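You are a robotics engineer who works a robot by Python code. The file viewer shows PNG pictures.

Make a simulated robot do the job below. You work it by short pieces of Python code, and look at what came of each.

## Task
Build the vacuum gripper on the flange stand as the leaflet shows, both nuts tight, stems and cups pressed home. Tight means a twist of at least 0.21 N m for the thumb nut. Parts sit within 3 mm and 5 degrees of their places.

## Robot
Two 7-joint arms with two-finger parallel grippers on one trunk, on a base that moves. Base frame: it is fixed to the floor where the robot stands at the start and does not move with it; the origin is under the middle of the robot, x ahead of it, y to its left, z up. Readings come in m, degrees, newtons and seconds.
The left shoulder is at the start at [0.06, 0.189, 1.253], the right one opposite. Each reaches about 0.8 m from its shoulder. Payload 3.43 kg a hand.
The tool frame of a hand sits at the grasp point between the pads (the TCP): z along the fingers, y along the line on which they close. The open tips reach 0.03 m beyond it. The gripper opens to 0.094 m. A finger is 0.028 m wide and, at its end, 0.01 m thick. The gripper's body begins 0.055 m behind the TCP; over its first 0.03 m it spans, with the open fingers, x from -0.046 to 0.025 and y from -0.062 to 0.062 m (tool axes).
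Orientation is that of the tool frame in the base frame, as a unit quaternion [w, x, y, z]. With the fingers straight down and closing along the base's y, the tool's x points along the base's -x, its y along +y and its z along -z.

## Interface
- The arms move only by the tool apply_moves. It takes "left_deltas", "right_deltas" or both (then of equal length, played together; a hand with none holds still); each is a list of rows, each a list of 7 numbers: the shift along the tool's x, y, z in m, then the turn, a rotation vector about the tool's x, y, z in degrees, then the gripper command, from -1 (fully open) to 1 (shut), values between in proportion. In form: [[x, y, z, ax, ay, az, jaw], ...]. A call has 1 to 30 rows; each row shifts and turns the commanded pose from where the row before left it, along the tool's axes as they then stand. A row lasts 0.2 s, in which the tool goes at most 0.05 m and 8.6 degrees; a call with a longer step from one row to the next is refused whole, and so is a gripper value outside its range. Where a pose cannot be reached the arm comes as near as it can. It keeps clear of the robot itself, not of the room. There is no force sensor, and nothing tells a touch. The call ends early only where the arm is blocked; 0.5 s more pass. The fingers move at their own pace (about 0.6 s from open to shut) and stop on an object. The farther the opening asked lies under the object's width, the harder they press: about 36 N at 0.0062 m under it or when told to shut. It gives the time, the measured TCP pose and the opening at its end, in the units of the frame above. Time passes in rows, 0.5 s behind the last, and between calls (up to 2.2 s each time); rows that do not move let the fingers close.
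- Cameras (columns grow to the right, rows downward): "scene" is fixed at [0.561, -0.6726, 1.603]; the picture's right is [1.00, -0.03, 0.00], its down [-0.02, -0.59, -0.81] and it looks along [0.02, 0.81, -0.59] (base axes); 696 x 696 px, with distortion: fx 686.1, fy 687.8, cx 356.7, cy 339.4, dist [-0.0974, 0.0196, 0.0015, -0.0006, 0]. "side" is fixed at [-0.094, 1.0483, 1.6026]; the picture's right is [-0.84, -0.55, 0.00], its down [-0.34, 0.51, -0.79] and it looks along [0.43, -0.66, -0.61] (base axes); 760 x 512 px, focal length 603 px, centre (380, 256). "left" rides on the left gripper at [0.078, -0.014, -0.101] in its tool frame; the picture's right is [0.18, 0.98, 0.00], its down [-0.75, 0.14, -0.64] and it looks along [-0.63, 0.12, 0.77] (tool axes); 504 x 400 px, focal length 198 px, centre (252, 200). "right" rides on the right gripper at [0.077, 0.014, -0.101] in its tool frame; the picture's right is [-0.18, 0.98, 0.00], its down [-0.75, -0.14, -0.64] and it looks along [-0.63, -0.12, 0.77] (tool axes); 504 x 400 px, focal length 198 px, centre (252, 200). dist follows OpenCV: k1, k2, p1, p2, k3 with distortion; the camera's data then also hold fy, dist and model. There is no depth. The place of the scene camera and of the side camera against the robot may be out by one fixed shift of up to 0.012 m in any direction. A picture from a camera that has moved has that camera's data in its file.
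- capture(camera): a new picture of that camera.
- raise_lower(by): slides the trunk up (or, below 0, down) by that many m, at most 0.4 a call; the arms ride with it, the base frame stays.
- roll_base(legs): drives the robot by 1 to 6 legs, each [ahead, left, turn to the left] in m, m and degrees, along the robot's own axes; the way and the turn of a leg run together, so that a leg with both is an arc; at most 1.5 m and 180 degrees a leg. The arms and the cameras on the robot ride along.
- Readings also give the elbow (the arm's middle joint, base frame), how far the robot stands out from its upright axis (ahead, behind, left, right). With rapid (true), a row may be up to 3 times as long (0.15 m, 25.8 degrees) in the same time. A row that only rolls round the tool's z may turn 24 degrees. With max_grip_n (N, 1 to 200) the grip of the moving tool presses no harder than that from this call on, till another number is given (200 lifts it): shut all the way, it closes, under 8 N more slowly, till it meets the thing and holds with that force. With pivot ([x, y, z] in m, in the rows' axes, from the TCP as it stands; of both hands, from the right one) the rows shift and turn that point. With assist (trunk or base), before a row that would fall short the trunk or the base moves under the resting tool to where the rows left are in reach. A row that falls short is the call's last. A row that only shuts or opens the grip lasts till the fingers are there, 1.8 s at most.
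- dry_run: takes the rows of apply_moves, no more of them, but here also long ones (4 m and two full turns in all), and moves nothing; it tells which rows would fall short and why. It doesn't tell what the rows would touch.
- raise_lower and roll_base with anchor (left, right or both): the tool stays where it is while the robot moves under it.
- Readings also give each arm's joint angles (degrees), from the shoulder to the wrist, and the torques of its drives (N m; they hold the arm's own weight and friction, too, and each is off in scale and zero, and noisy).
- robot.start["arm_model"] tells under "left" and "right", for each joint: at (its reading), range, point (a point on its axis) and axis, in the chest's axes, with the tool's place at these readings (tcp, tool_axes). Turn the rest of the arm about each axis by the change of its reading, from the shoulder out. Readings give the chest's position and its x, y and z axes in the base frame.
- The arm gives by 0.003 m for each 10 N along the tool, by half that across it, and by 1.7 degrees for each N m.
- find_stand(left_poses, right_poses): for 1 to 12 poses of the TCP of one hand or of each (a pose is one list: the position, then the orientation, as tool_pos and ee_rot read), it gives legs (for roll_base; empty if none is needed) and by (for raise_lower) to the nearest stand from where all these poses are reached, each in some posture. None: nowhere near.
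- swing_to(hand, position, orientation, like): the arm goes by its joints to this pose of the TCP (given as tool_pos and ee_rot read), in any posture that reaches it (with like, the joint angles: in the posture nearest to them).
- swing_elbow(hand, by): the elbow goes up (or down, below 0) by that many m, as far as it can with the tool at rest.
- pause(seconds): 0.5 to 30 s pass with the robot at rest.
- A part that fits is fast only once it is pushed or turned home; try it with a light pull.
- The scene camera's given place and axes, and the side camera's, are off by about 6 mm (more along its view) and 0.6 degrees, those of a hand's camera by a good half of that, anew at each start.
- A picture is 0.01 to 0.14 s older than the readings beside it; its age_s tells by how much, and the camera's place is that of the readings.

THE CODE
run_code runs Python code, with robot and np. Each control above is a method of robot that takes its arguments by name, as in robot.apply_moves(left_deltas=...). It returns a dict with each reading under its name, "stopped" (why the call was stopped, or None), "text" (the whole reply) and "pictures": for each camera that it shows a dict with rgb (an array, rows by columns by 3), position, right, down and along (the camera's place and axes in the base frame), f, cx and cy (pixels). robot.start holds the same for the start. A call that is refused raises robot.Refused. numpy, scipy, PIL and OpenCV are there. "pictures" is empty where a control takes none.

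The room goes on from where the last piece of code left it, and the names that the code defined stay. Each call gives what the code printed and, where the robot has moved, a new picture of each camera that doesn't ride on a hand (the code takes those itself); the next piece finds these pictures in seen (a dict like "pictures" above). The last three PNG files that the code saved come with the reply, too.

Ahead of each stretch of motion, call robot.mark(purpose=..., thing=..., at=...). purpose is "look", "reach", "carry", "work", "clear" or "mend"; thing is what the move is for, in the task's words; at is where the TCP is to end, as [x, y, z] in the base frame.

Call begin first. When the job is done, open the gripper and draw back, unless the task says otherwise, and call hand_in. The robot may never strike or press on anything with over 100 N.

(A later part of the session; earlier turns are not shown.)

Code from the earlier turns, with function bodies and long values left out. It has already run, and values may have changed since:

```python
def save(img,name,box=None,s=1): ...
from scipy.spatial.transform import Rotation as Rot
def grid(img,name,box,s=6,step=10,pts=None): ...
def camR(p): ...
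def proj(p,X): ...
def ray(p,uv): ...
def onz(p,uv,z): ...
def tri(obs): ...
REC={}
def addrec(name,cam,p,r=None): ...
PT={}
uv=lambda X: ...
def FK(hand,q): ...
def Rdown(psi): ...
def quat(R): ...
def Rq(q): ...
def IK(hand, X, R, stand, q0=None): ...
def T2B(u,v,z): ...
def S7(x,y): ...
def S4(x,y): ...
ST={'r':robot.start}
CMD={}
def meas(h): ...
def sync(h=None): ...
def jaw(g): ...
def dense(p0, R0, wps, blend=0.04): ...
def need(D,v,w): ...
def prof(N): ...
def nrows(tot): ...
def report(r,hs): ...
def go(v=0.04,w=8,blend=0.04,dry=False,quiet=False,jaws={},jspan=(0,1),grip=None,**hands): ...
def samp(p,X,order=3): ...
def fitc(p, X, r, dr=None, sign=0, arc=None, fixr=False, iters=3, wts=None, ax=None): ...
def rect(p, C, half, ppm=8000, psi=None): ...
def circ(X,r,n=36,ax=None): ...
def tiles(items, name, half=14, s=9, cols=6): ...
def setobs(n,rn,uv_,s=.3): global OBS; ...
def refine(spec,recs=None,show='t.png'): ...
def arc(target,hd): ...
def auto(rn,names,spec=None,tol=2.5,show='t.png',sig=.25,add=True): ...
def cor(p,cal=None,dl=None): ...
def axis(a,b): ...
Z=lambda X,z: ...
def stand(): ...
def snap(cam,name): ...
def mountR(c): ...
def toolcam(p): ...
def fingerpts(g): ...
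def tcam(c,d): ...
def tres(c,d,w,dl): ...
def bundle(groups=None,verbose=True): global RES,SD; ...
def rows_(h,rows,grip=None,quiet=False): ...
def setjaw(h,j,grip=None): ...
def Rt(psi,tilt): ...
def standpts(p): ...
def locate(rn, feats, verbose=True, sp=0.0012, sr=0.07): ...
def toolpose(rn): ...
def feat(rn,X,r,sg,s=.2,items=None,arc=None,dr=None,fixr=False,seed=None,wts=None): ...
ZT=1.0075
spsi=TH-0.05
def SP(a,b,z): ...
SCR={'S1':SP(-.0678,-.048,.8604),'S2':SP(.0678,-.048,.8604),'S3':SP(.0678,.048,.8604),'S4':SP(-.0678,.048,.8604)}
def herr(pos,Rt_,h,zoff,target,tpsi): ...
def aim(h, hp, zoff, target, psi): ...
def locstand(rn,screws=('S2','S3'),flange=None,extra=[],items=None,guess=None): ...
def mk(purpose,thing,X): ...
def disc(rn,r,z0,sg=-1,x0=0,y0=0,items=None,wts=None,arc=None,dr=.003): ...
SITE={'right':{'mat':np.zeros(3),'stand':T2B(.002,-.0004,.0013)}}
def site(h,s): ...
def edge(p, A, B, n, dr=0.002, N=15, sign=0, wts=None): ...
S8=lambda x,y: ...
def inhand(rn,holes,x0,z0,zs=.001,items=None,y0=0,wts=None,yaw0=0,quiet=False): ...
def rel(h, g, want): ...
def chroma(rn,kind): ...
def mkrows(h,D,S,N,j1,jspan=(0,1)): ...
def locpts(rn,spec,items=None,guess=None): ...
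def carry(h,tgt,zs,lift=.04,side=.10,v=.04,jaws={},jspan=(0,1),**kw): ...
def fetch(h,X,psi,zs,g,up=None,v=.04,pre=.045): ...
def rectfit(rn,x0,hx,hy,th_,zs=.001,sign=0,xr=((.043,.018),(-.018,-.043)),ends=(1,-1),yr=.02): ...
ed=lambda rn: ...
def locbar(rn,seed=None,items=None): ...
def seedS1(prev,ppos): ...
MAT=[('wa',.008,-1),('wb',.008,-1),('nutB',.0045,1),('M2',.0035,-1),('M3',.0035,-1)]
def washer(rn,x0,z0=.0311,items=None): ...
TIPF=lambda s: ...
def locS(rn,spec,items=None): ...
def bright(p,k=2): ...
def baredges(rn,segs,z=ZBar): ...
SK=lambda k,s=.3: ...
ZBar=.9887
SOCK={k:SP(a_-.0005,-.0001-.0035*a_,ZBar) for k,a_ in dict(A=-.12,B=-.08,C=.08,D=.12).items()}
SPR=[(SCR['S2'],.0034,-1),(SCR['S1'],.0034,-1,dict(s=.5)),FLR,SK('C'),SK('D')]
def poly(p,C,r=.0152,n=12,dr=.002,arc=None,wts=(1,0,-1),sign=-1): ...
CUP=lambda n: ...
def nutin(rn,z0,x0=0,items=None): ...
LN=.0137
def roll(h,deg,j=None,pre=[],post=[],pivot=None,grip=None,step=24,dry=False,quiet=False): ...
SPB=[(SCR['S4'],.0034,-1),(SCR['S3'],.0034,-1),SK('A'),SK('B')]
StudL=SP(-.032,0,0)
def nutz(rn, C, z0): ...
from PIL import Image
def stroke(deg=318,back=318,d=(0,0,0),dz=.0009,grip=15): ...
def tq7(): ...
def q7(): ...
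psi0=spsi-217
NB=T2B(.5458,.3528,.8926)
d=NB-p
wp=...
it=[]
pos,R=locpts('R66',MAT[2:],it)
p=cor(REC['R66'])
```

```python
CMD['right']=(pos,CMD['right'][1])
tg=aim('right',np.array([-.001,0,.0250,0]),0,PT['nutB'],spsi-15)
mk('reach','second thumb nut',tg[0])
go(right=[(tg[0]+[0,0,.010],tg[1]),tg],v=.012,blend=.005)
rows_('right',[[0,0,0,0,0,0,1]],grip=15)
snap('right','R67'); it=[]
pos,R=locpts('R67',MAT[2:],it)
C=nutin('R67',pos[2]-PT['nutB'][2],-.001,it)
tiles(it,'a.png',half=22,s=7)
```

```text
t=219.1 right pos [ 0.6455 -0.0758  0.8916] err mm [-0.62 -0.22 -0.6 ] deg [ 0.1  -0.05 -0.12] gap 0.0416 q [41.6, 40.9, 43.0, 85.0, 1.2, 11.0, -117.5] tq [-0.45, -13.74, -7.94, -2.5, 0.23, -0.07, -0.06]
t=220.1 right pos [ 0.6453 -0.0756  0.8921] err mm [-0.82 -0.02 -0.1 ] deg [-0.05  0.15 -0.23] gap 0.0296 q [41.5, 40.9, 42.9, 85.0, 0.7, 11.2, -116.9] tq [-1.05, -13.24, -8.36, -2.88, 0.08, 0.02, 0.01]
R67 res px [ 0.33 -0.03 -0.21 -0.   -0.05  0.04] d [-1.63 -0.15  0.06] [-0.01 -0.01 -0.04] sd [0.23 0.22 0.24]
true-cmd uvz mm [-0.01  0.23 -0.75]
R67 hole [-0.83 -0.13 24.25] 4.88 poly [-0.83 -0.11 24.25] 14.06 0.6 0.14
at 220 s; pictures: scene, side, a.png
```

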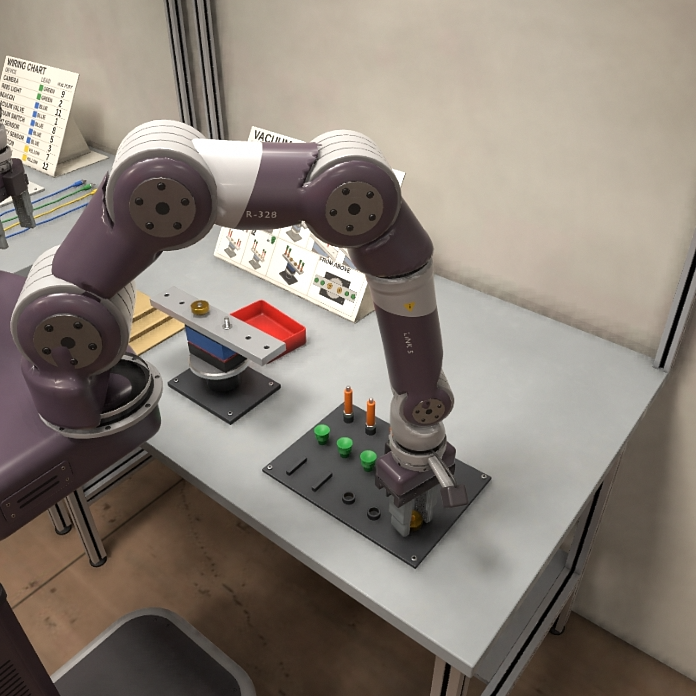

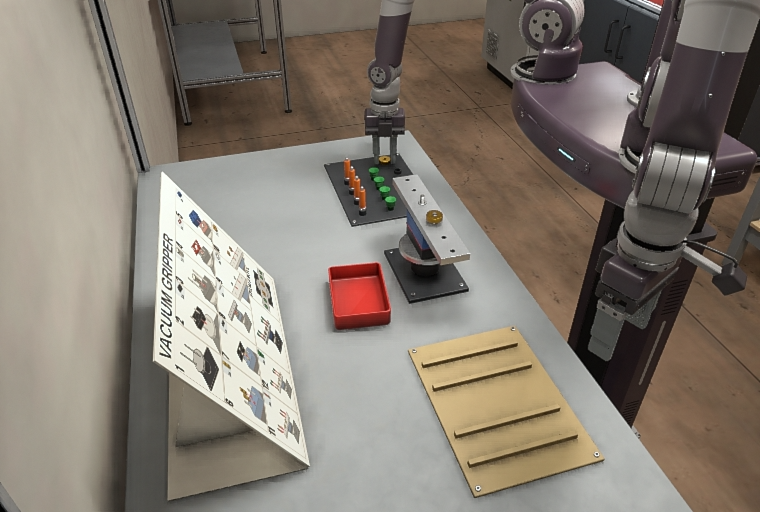

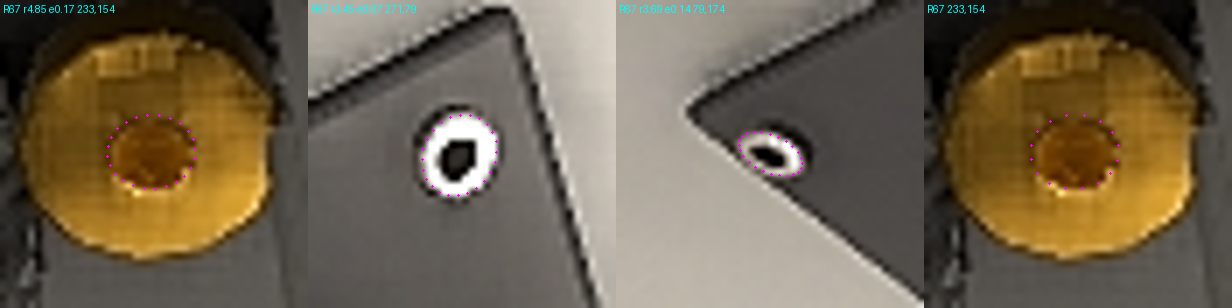

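```python
r=robot.pause(seconds=.5); ST['r']=r; report(r,['right'])
snap('right','R68'); it=[]
pos,R=locpts('R68',MAT[2:],it)
C=nutin('R68',pos[2]-PT['nutB'][2],-.001,it)
print(SITE, StudL, SP(.032,0,ZT))
```

```text
t=220.6 right pos [ 0.6454 -0.0756  0.8921] err mm [-0.72 -0.02 -0.1 ] deg [-0.05  0.15 -0.23] gap 0.0296 q [41.5, 40.9, 42.9, 85.0, 0.7, 11.2, -116.9] tq [-0.87, -13.61, -8.27, -2.76, 0.15, -0.01, -0.05]
R68 res px [ 0.48  0.01 -0.26 -0.   -0.07 -0.01] d [-1.6  -0.16  0.04] [-0.01 -0.01 -0.03] sd [0.24 0.22 0.25]
true-cmd uvz mm [ 0.09  0.3  -0.74]
R68 hole [-0.85 -0.13 24.26] 4.88 poly [-0.86 -0.1  24.26] 14.05 0.8 0.13
{'right': {'mat': array([0., 0., 0.]), 'stand': array([ 0.0024, -0.0006,  0.0003])}} [0.3236 0.2524 0.    ] [0.3729 0.2116 1.0075]
at 221 s; pictures: scene, side
```

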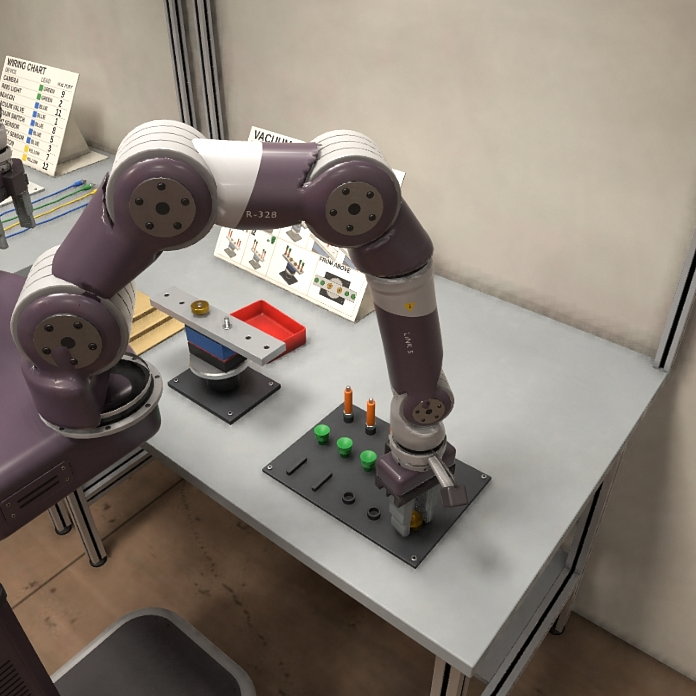

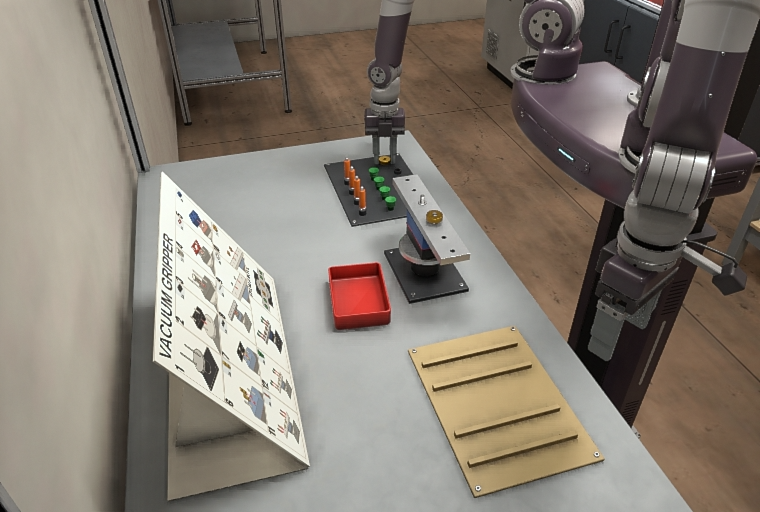

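```python
grid(REC['R63'],'a.png',(200,135,310,240),s=8);grid(REC['R68'],'b.png',(200,135,310,240),s=8)
print(ST['r']['text'])
```

```text
t: 220.6
left_tool_pos: [-0.0424, 0.4224, 1.0807]
left_ee_rot: [0.002, 0.129, 0.992, -0.001]
left_finger_gap: 0.0719
left_joint angles: [48.3, 8.9, 32.8, 109.2, 0.4, 29.2, -114.0]
left_joint torques: [-0.6, -8.14, -8.87, -2.66, -0.05, 0.09, 0.01]
left_elbow: [-0.0207, 0.2633, 1.504]
right_tool_pos: [0.6454, -0.0756, 0.8921]
right_ee_rot: [0.001, 0.888, -0.46, -0.001]
right_finger_gap: 0.0296
right_joint angles: [41.5, 40.9, 42.9, 85.0, 0.7, 11.2, -116.9]
right_joint torques: [-0.87, -13.61, -8.27, -2.76, 0.15, -0.01, -0.05]
right_elbow: [0.5575, -0.0911, 1.3572]
trunk travel left (down, up): [-0.823, 0.167]
robot x, y, heading: [0.1108, -0.0601, 50.2]
stands out: [0.378, 0.248, 0.516, 0.52]
chest position: [0.1154, -0.0567, 1.253]
chest axes: [[0.636, 0.7717, -0.0011], [-0.7717, 0.636, 0.0002], [0.0008, 0.0007, 1.0]]
at 221 s; pictures: a.png, b.png
```

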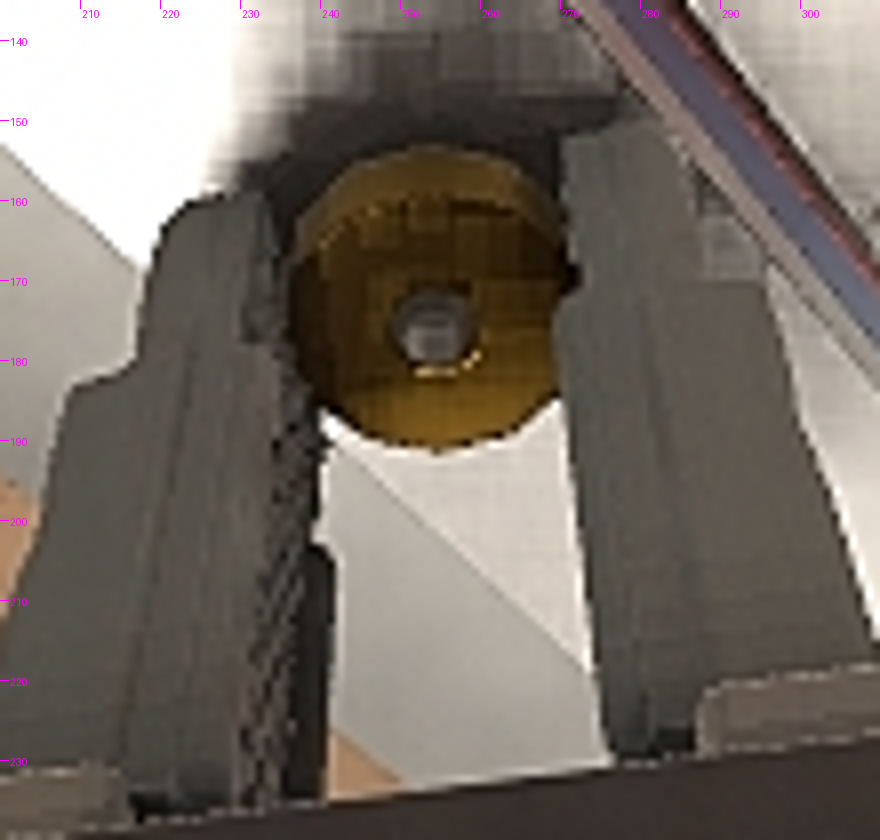

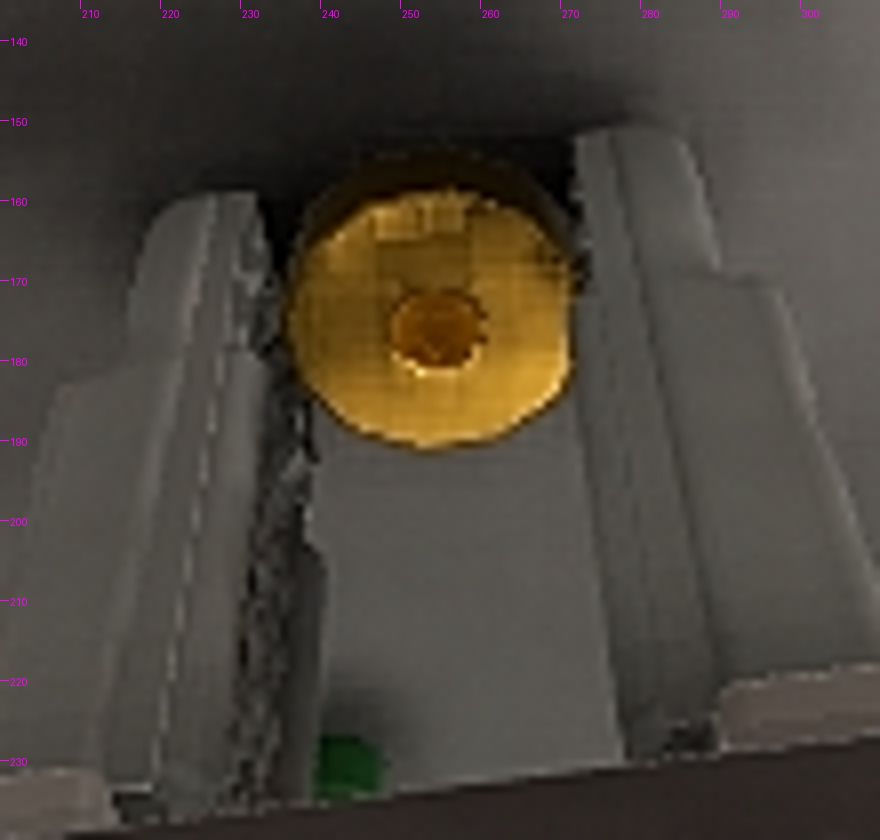

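```python
HN2=np.array([-.00085,-.0001,.02425,0])
StudR=SP(.032,0,0)
tg=aim('right',HN2,LN,Z(StudR,ZT+.005),spsi)
mk('carry','second thumb nut',tg[0]-[0,0,.016])
p,R=CMD['right']
go(right=[(p+[0,0,.03],R)],v=.02)
snap('right','R69'); it=[]
C=nutin('R69',.02425,-.001,it)
grid(REC['R69'],'b.png',(200,135,310,240),s=6)
```

```text
t=221.6 right pos [ 0.6458 -0.0747  0.9216] err mm [-0.32  0.88 -0.6 ] deg [-0.05  0.15 -0.23] gap 0.0296 q [41.5, 35.5, 42.1, 88.7, 0.6, 13.6, -116.8] tq [-0.67, -12.83, -8.6, -3.13, 0.12, 0.01, -0.01]
R69 hole [-1.09 -0.   24.25] 4.62 poly [-1.04 -0.08 24.25] 13.89 0.4 0.14
at 222 s; pictures: scene, side, b.png
```

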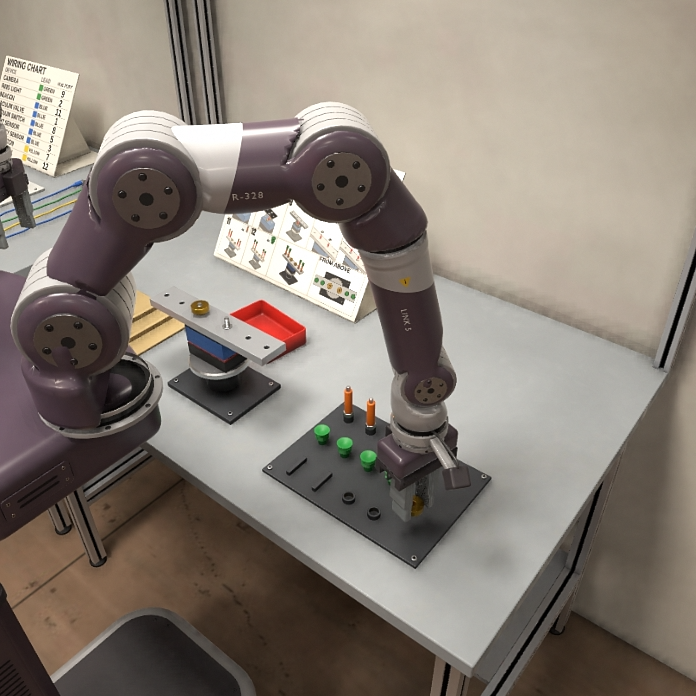

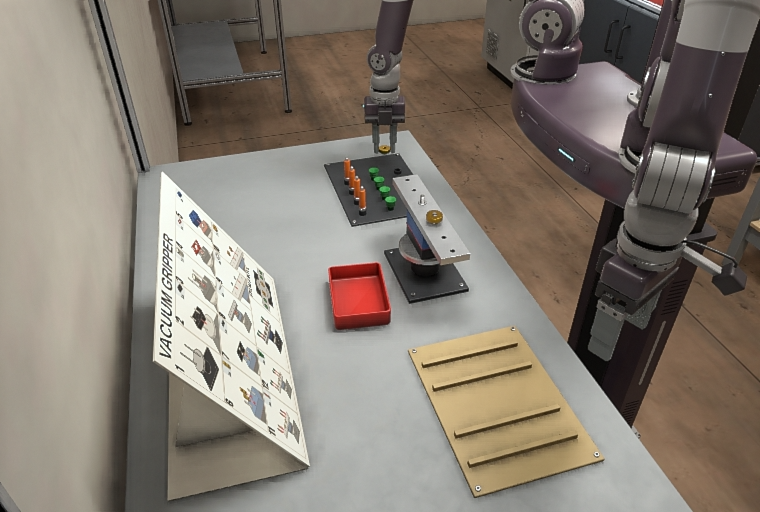

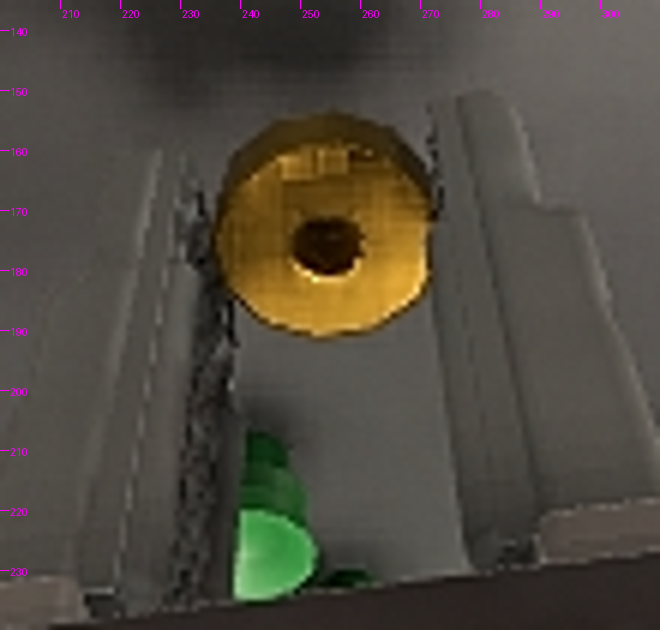

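```python
HN2=np.array([-.00095,-.0001,.02425,0])
site('right','stand')
tg=aim('right',HN2,LN,Z(StudR,ZT+.005),spsi)
p,R=CMD['right']; d=tg[0]-p; d[2]=0
go(right=[(Z(p,.98),R),(Z(p+d*.45,1.075),Rdown(spsi-6)),(Z(tg[0],1.075),tg[1]),tg],blend=.03,v=.04)
snap('right','R70'); it=[]
pos,R=locpts('R70',SPR,it)
C=nutin('R70',.02425,-.001,it)
e,dy=herr(pos,R,HN2,LN,Z(StudR,ZT),spsi)
tiles(it,'a.png',half=14,s=7)
Image.fromarray(REC['R70']['rgb']).resize((1008,800),Image.BICUBIC).save('b.png')
```

```text
t=225.0 right pos [0.3707 0.2143 1.0496] err mm [-2.89  3.37 -0.85] deg [0.   0.   0.03] gap 0.0296 q [-27.4, 16.6, 34.8, 100.2, 0.1, 28.3, -62.7] tq [-1.31, -11.78, -8.92, -3.93, 0.07, -0.06, -0.01]
R70 res px [ 0.05  0.2  -0.06 -0.34  0.19  0.47  0.06 -0.22 -0.15 -0.07] d [-1.62 -0.83 -3.15] [-0.04  0.    0.01] sd [0.26 0.51 0.6 ]
true-cmd uvz mm [-0.75  0.66  0.79]
R70 hole [-0.85 -0.22 24.25] 4.65 poly [-0.66  0.06 24.25] 13.7 1.9 0.15
part off: u,v,z mm [-0.83  0.68  5.79] yaw -0.1 tilt (u,v) deg [-0.11  0.04]
at 225 s; pictures: scene, side, a.png, b.png
```

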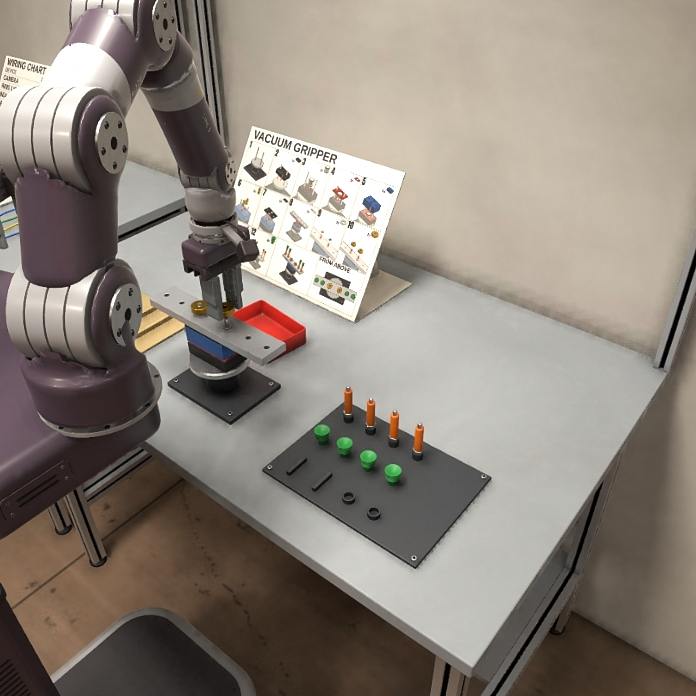

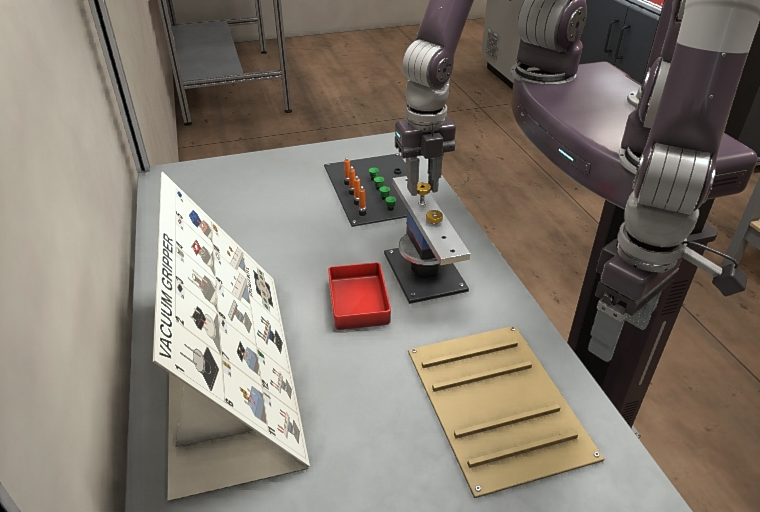

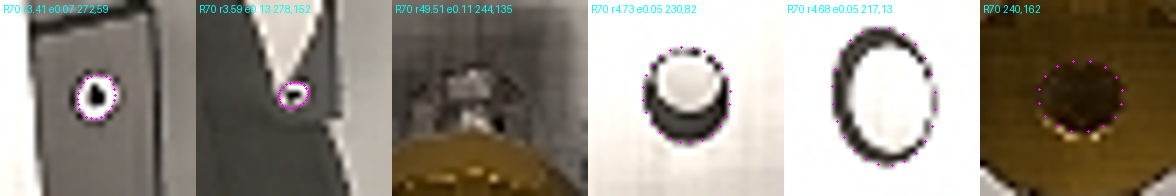

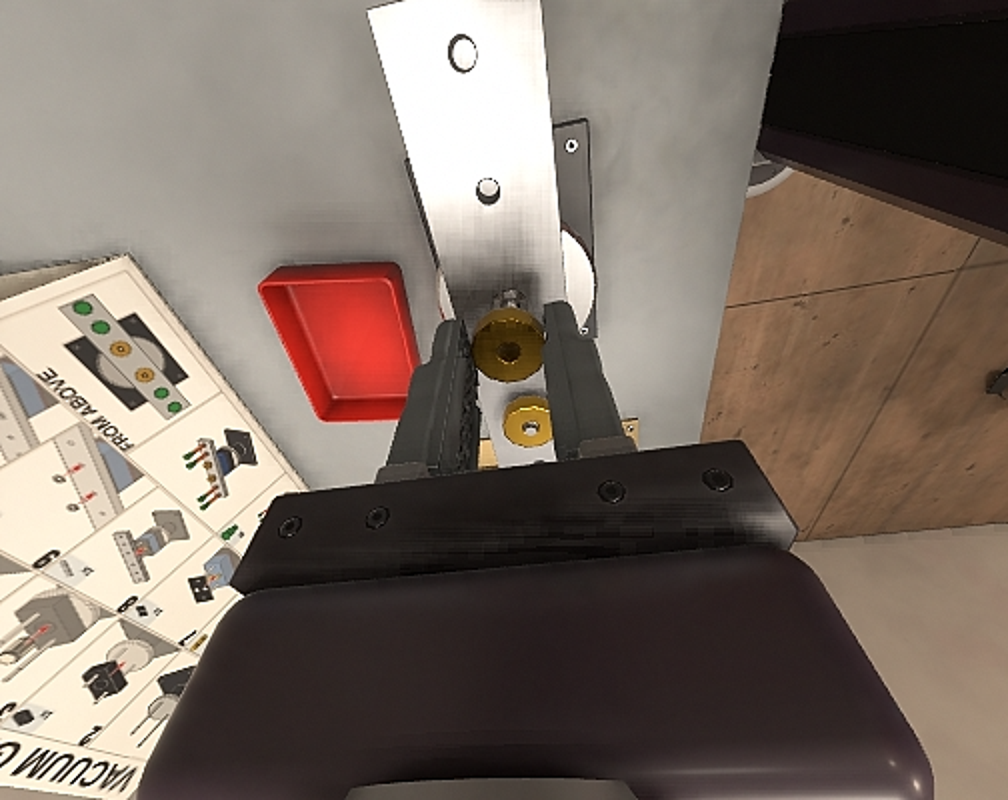

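```python
it=[]
spec=SPR[:3]+[(Z(StudL,ZT),.0031,-1,{'dr':.0008,'s':.25})]
pos2,R2=locpts('R70',spec,it,guess=(pos,R))
e,dy=herr(pos2,R2,HN2,LN,Z(StudR,ZT),spsi)
p=cor(REC['R70'])
for k in 'CD':
    X,rr,e_=fitc(p,SOCK[k],.0046,dr=.0009,sign=1); print(k,np.round(uv(X-SOCK[k])*1000,2),rr)
X2,r_,ph,e2=poly(p,Z(StudL,ZT-.0033),r=.014,dr=.0018,wts=(1,1,-2));print('nut1',np.round(uv(X2-Z(StudL,ZT-.0033))*1000,2),r_,ph)
nutz('R70',StudL,ZT-.0033)
tiles(it,'a.png',half=14,s=7)
grid(REC['R70'],'b.png',(225,130,300,235),s=8,pts=np.vstack([proj(p,circ(Z(StudR,ZBar+.0016),.008,24)),proj(p,circ(Z(StudR,ZBar+.0016),.004,12))]))
```

```text
R70 res px [-0.04 -0.07 -0.1  -0.15  0.16  0.49  0.01  0.  ] d [-1.2  -1.06 -1.74] [ 0.02 -0.01 -0.01] sd [0.33 0.35 0.54]
true-cmd uvz mm [-1.45  0.38 -0.51]
part off: u,v,z mm [-1.49  0.41  4.49] yaw -0.09 tilt (u,v) deg [-0.06  0.05]
C [-0.52 -0.27  0.  ] 0.0046912507131211065
D [-0.73 -0.42  0.  ] 0.004647041690707721
nut1 [-0.34 -0.16  0.  ] 0.01402152312637697 14.655718381909896
R70 nut top - stud tip mm [-3.97 -3.65] phase -11.5
at 225 s; pictures: a.png, b.png
```

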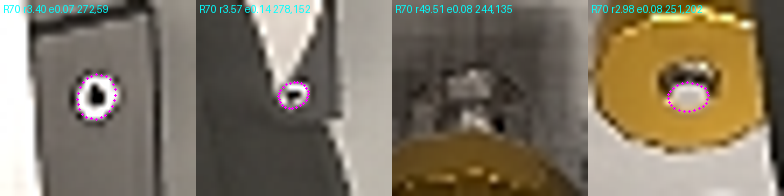

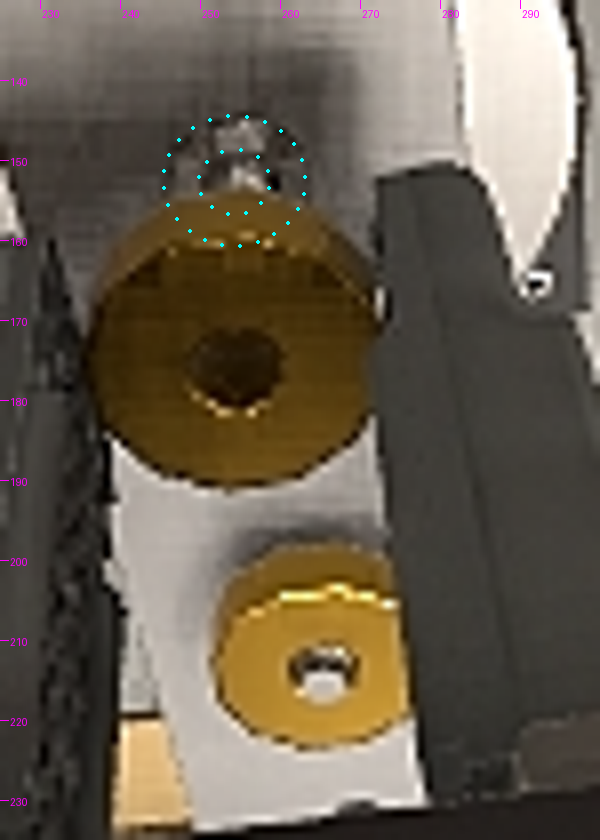

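```python
SPR2=SPR+[(Z(StudL,ZT),.0031,-1,{'dr':.0008,'s':.25})]
pm=(pos+pos2)/2
CMD['right']=(pm,CMD['right'][1])
tg=aim('right',HN2,LN,Z(StudR,ZT+.0015),spsi)
go(right=[tg],v=.004)
snap('right','R71'); it=[]
pos,R=locpts('R71',SPR2,it)
e,dy=herr(pos,R,HN2,LN,Z(StudR,ZT),spsi)
pos2,R2=locpts('R71',spec,it,guess=(pos,R))
e,dy=herr(pos2,R2,HN2,LN,Z(StudR,ZT),spsi)
```

```text
t=226.2 right pos [0.3712 0.2133 1.0469] err mm [-2.39  2.37 -0.05] deg [0.   0.   0.03] gap 0.0296 q [-27.1, 17.0, 35.1, 100.2, 0.1, 27.7, -63.0] tq [-0.84, -11.74, -9.06, -4.0, 0.11, -0.01, 0.0]
R71 res px [-0.04  0.36 -0.05 -0.18 -0.    0.6   0.14 -0.25  0.   -0.2  -0.09  0.  ] d [-0.9  -1.22 -3.43] [-0.08 -0.04  0.03] sd [0.24 0.34 0.32]
true-cmd uvz mm [0.83 0.47 0.1 ]
part off: u,v,z mm [0.78 0.46 1.6 ] yaw 0.05 tilt (u,v) deg [-0.08 -0.  ]
R71 res px [ 0.04 -0.05 -0.02 -0.2   0.1   0.4  -0.09  0.01] d [-0.98 -0.77 -2.36] [0.02 0.   0.01] sd [0.33 0.35 0.53]
true-cmd uvz mm [-0.02  0.61 -0.56]
part off: u,v,z mm [-0.01  0.58  0.94] yaw 0.09 tilt (u,v) deg [ 0.01 -0.04]
at 226 s; pictures: scene, side
```

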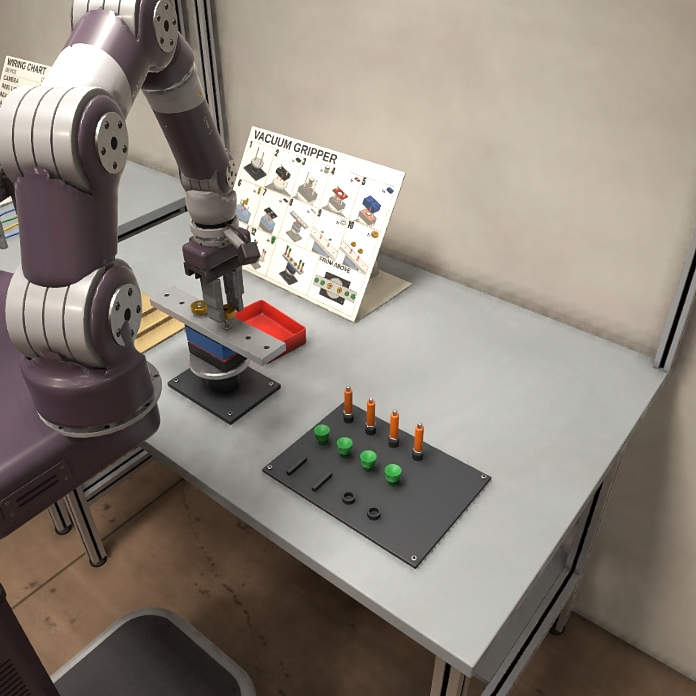

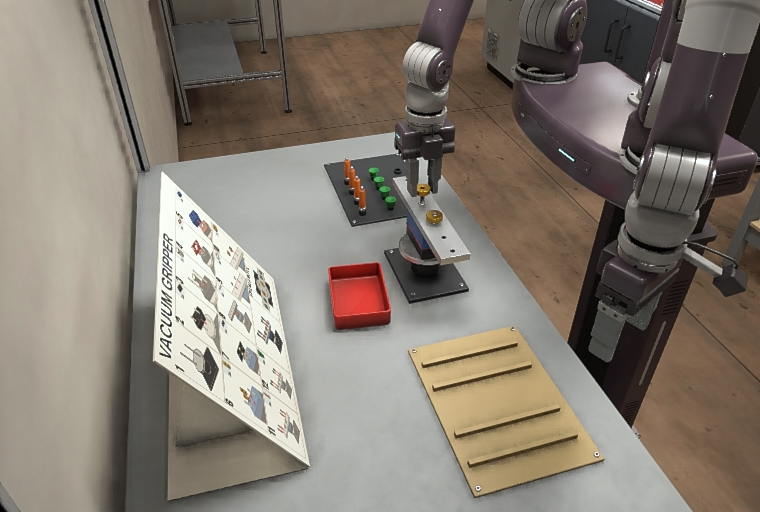

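```python
CMD['right']=((pos+pos2)/2,CMD['right'][1])
tg0=aim('right',HN2,LN,Z(StudR,ZT+.0003),spsi); tg=aim('right',HN2,LN,Z(StudR,ZT-.004),spsi)
go(right=[tg0,tg],v=.002,blend=.001)
snap('right','R72'); it=[]
pos,R=locpts('R72',SPR2,it)
e,dy=herr(pos,R,HN2,LN,Z(StudR,ZT),spsi)
C=nutin('R72',.02425,-.001,it)
if ST['r']['right_joint torques'][1]<-10.9 and e[2]<-.0028:
    tg=aim('right',HN2,LN,Z(StudR,ZT-.0124),spsi)
    go(right=[tg],v=.003)
    snap('right','R73'); it=[]
    pos,R=locpts('R73',SPR2,it)
    e,dy=herr(pos,R,HN2,LN,Z(StudR,ZT),spsi)
    C=nutin('R73',.02425,-.001,it)
```

```text
t=227.2 right pos [0.3714 0.2116 1.0409] err mm [-2.19  0.67 -0.55] deg [0.   0.   0.03] gap 0.0296 q [-27.2, 17.6, 35.6, 100.0, 0.1, 26.8, -62.8] tq [-0.97, -11.5, -9.08, -4.09, 0.12, 0.0, -0.01]
R72 res px [ 0.03  0.39  0.14  0.02  0.06  0.61 -0.05 -0.17 -0.08 -0.2   0.04 -0.12] d [-1.58 -1.95 -2.18] [-0.08 -0.    0.02] sd [0.23 0.33 0.31]
true-cmd uvz mm [ 0.61 -0.57  0.04]
part off: u,v,z mm [ 0.59 -0.56 -3.96] yaw 0.02 tilt (u,v) deg [-0.04  0.03]
R72 hole [-0.91 -0.19 24.25] 4.61 poly [-0.66 -0.   24.25] 13.74 2.6 0.15
t=228.1 right pos [0.3709 0.2117 1.0339] err mm [-2.69  0.77  0.85] deg [0.   0.   0.03] gap 0.0296 q [-27.2, 18.5, 36.0, 99.5, 0.0, 25.9, -62.8] tq [-0.49, -9.92, -8.11, -4.15, 0.16, -0.38, -0.05]
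R73 res px [-0.06  0.21 -0.01  0.91  0.03  0.45  0.11 -0.2  -0.12 -0.14  0.09 -0.09] d [-0.53 -1.23 -4.15] [-0.08 -0.01  0.  ] sd [0.22 0.32 0.29]
true-cmd uvz mm [ 0.71 -0.07  1.87]
part off: u,v,z mm [  0.65  -0.08 -10.53] yaw -0.04 tilt (u,v) deg [-0.09 -0.02]
R73 hole [-0.64 -0.15 24.25] 4.63 poly [-0.51  0.   24.25] 13.8 -0.5 0.11
at 228 s; pictures: scene, side
```

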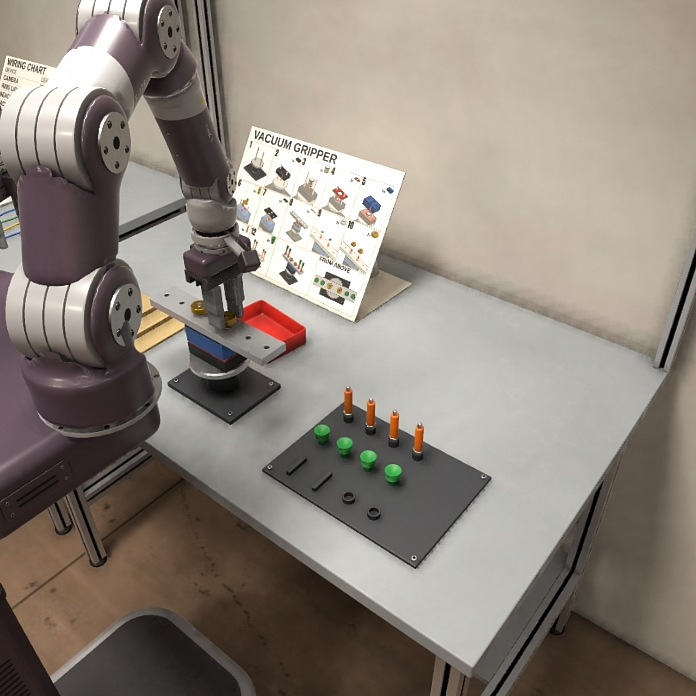

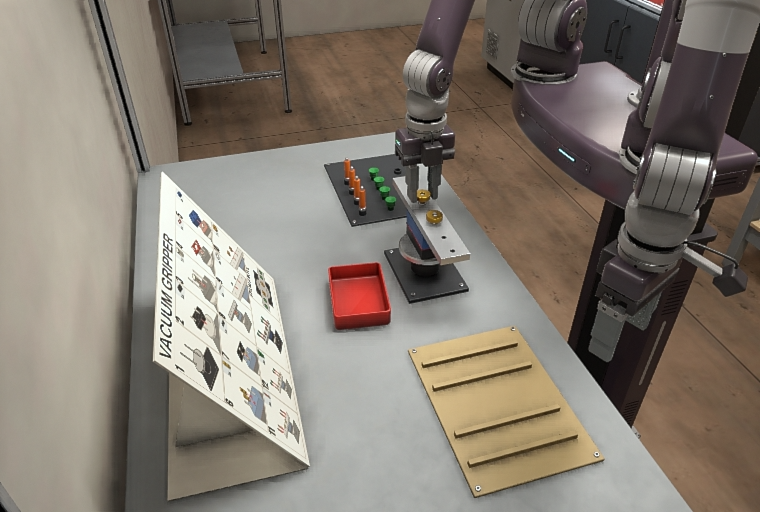

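```python
mk('work','second thumb nut',CMD['right'][0]-[0,0,.002])
roll('right',219)
snap('right','R74')
C=nutin('R74',.02425,-.001)
Image.fromarray(REC['R74']['rgb']).resize((1008,800),Image.BICUBIC).save('b.png')
print(SCR)
it=[]
SRB=[SPB[0],SPB[1],SPB[2],SPB[3],(Z(StudL,ZT),.0031,-1,{'dr':.0008,'s':.25})]
pos,R=locpts('R74',SRB,it)
e,dy=herr(pos,R,HN2,LN,Z(StudR,ZT),spsi)
tiles(it,'a.png',half=14,s=7)
```

```text
t=230.8 right pos [0.3722 0.213  1.0328] err mm [-1.39  2.07 -0.25] deg [ 0.1  -0.23 -0.1 ] gap 0.0296 q [-27.4, 18.6, 36.1, 99.5, -0.3, 25.7, 156.8] tq [-1.13, -10.16, -7.68, -2.93, 0.33, 0.37, -0.05]
R74 hole [-0.94 -0.43 24.25] 4.66 poly [-0.74 -0.17 24.25] 13.67 -1.9 0.18
{'S1': array([0.2654, 0.2381, 0.8604]), 'S2': array([0.37  , 0.1518, 0.8604]), 'S3': array([0.4311, 0.2258, 0.8604]), 'S4': array([0.3265, 0.3122, 0.8604])}
R74 res px [ 0.06 -0.17  0.03  0.04  0.17  0.25 -0.21 -0.05] d [ 1.16  0.05 -0.73] [0.04 0.03 0.02] sd [0.29 0.24 0.33]
true-cmd uvz mm [-1.89  0.99 -0.06]
part off: u,v,z mm [ -0.13   0.26 -12.46] yaw -39.04 tilt (u,v) deg [0.2  0.08]
at 231 s; pictures: scene, side, b.png, a.png
```

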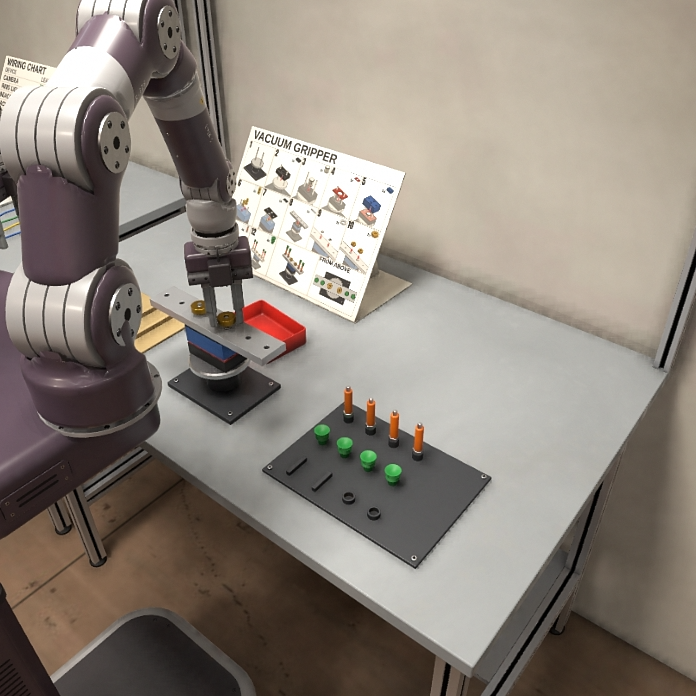

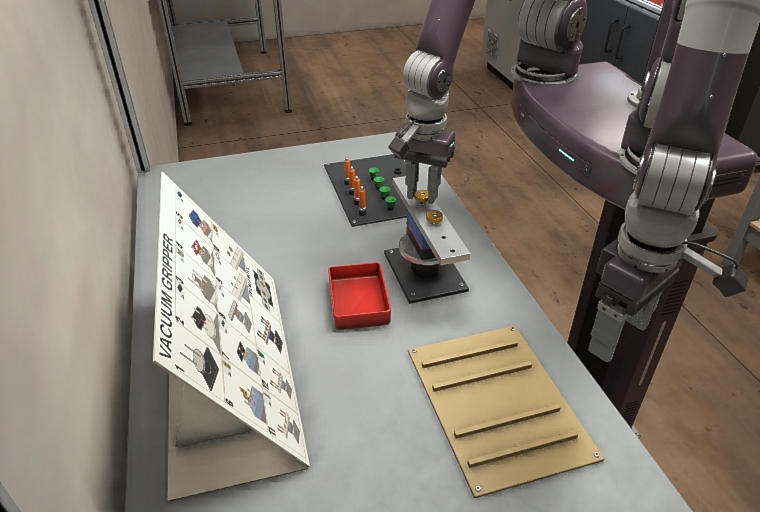

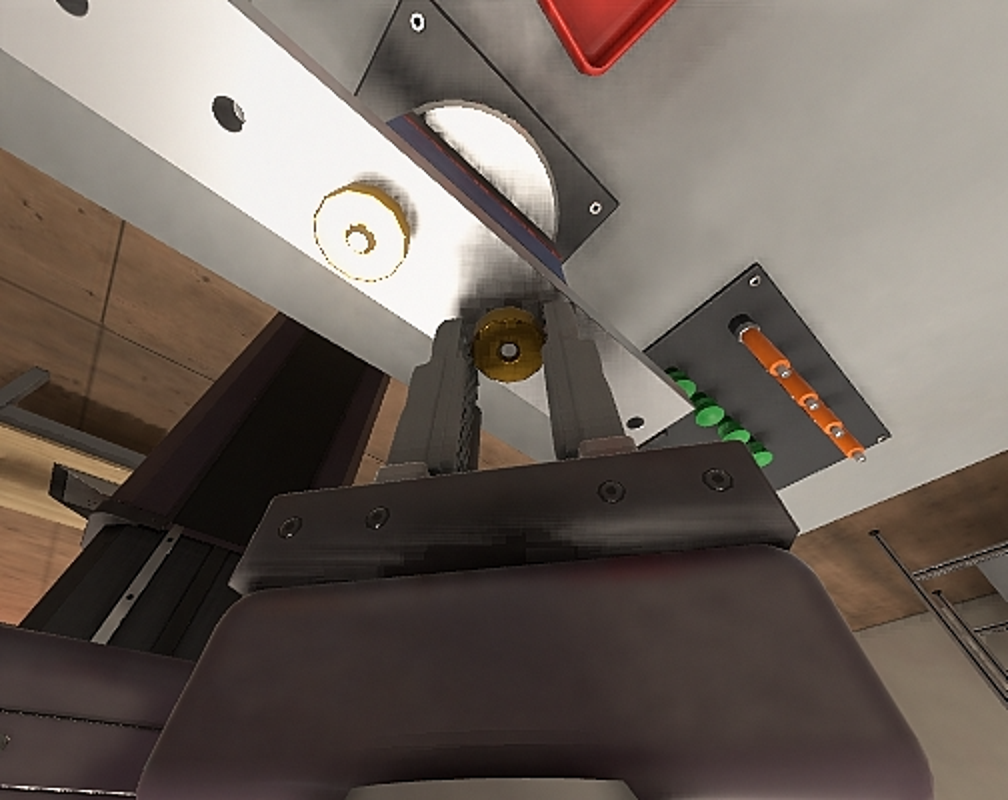

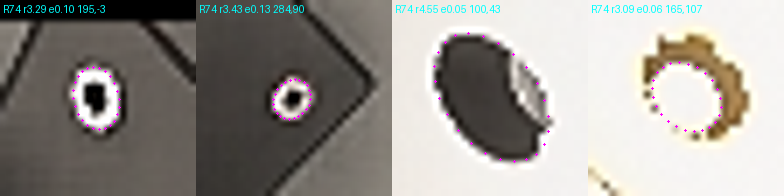

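```python
stroke(deg=296,back=293,dz=.0005)
for k in range(2):
    if abs(tq7())>.15: break
    stroke(deg=315,back=315,dz=.0011)
snap('right','R75')
C=nutin('R75',.02425,-.001)
it=[]
pos,R=locpts('R75',SRB,it)
e,dy=herr(pos,R,HN2,LN,Z(StudR,ZT),spsi)
nutz('R75',StudR,ZT-.002)
grid(REC['R75'],'a.png',(215,135,295,205),s=8)
```

```text
t=235.7 right pos [0.3712 0.2111 1.0322] err mm [-2.39  0.17 -0.85] deg [ 0.03 -0.11 -0.02] gap 0.0273 q [-27.4, 19.0, 35.6, 99.8, -0.1, 25.5, -136.6] tq [-1.04, -11.96, -9.59, -4.39, 0.31, -0.18, -0.07]
t=239.4 right pos [0.3707 0.2118 1.0306] err mm [-2.89  0.87 -1.95] deg [ 0.    0.   -0.11] gap 0.0272 q [-27.3, 19.2, 35.6, 99.8, -0.1, 25.4, 159.5] tq [-1.32, -12.21, -9.65, -4.53, 0.37, -0.41, -0.08]
t=244.5 right pos [0.3712 0.2122 1.0316] err mm [-2.39  1.27 -0.95] deg [-0.05 -0.15 -0.22] gap 0.0274 q [-27.4, 19.1, 35.5, 100.0, -0.4, 25.3, -155.0] tq [-1.26, -11.01, -8.76, -3.83, 0.13, 0.11, 0.02]
t=248.3 right pos [0.3708 0.2112 1.0299] err mm [-2.79  0.27 -1.55] deg [-0.15 -0.17 -0.18] gap 0.0273 q [-27.3, 19.0, 36.1, 99.5, -0.3, 25.4, 159.8] tq [-0.92, -11.25, -8.42, -3.1, 0.17, 0.44, 0.02]
t=253.3 right pos [0.3695 0.2118 1.0291] err mm [-4.09  0.87 -2.35] deg [-0.05 -0.15  0.03] gap 0.0271 q [-27.4, 19.1, 35.8, 99.8, -0.4, 25.3, -155.1] tq [-1.23, -11.27, -9.56, -4.49, 0.26, -0.16, 0.0]
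t=256.9 right pos [0.3712 0.2115 1.0295] err mm [-2.39  0.57 -0.85] deg [-0.15 -0.17 -0.11] gap 0.027 q [-27.3, 19.2, 36.2, 99.3, -0.3, 25.4, 159.7] tq [-1.24, -11.57, -9.58, -4.52, 0.24, -0.15, -0.06]
R75 hole [-0.54 -0.43 24.25] 4.92 poly [-0.48 -0.23 24.25] 13.74 -9.3 0.18
R75 res px [ 0.05 -0.14  0.04  0.02 -0.    0.07  0.16  0.15 -0.19 -0.05] d [ 1.73 -0.27  0.63] [0.04 0.04 0.02] sd [0.25 0.2  0.22]
true-cmd uvz mm [-1.49  0.61 -0.99]
part off: u,v,z mm [  0.23  -0.23 -16.09] yaw -42.07 tilt (u,v) deg [ 0.19 -0.05]
R75 nut top - stud tip mm [-2.2  -2.43] phase -12.5
at 257 s; pictures: scene, side, a.png
```

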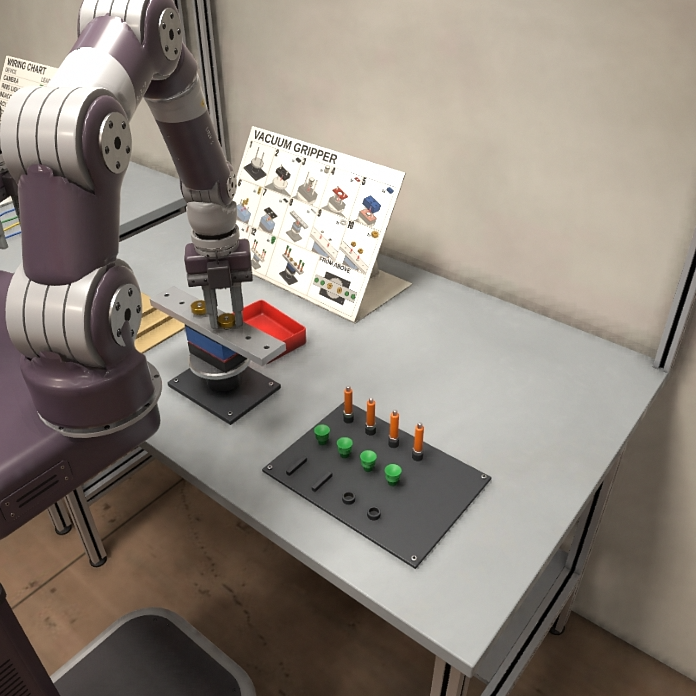

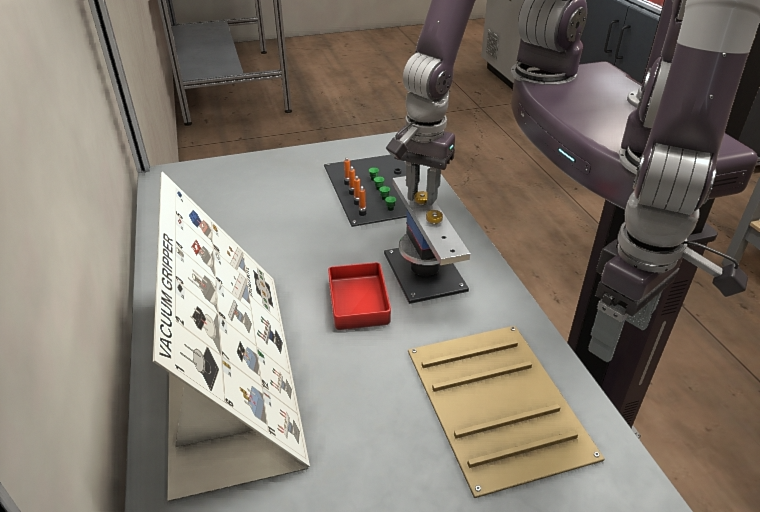

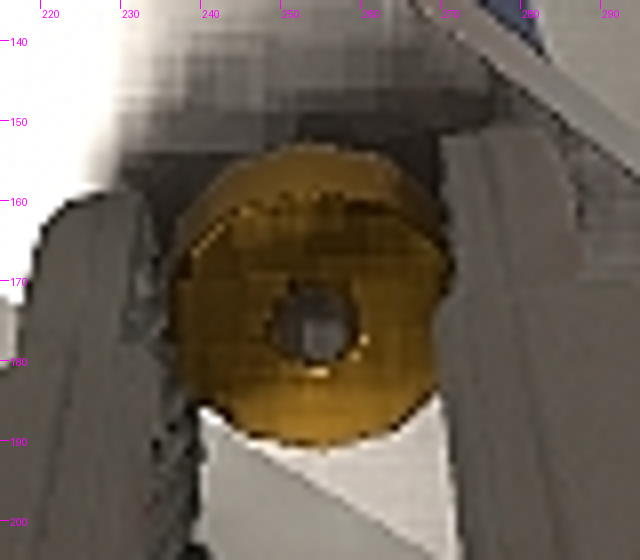

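```python
stroke(deg=0,back=315)
for k,d in enumerate([190,48,40,40]):
    roll('right',d,pre=[[0,0,.0009,0,0,0,1]] if k==0 else [])
    if tq7()>.13 or ST['r']['right_finger_gap']>.0279: break
snap('right','R76')
C=nutin('R76',.02425,-.001)
```

```text
t=262.0 right pos [0.371  0.2118 1.0298] err mm [-2.59  0.87 -0.55] deg [-0.1  -0.31 -0.22] gap 0.0275 q [-27.4, 19.3, 35.9, 99.6, -0.5, 25.2, -154.8] tq [-1.04, -12.12, -8.73, -3.27, 0.2, 0.17, -0.05]
t=264.4 right pos [0.3711 0.2117 1.0297] err mm [-2.49  0.77  0.25] deg [ 0.13 -0.32 -0.28] gap 0.0274 q [-27.4, 19.1, 36.3, 99.6, -0.6, 24.8, 35.2] tq [-1.08, -10.21, -7.33, -2.74, 0.1, 0.58, -0.02]
t=265.3 right pos [0.3712 0.2117 1.0295] err mm [-2.39  0.77  0.05] deg [-0.   -0.11 -0.16] gap 0.0274 q [-27.3, 19.2, 36.2, 99.5, -0.1, 25.1, 82.5] tq [-0.96, -11.56, -7.96, -2.69, 0.18, 0.46, 0.01]
t=266.2 right pos [0.3712 0.2117 1.0294] err mm [-2.39  0.77 -0.05] deg [-0.11  0.04 -0.23] gap 0.0274 q [-27.2, 19.2, 36.2, 99.5, 0.0, 25.1, 122.5] tq [-0.91, -11.23, -7.97, -2.62, 0.22, 0.54, 0.06]
t=267.1 right pos [0.3712 0.2114 1.0292] err mm [-2.39  0.47 -0.25] deg [-0.17  0.15  0.3 ] gap 0.0275 q [-27.2, 19.2, 36.2, 99.5, 0.1, 25.1, 161.8] tq [-1.16, -10.81, -8.66, -3.6, 0.5, 0.31, 0.25]
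R76 hole [-0.61 -0.42 24.25] 4.87 poly [-0.62 -0.2  24.25] 13.73 7.0 0.16
at 267 s; pictures: scene, side
```

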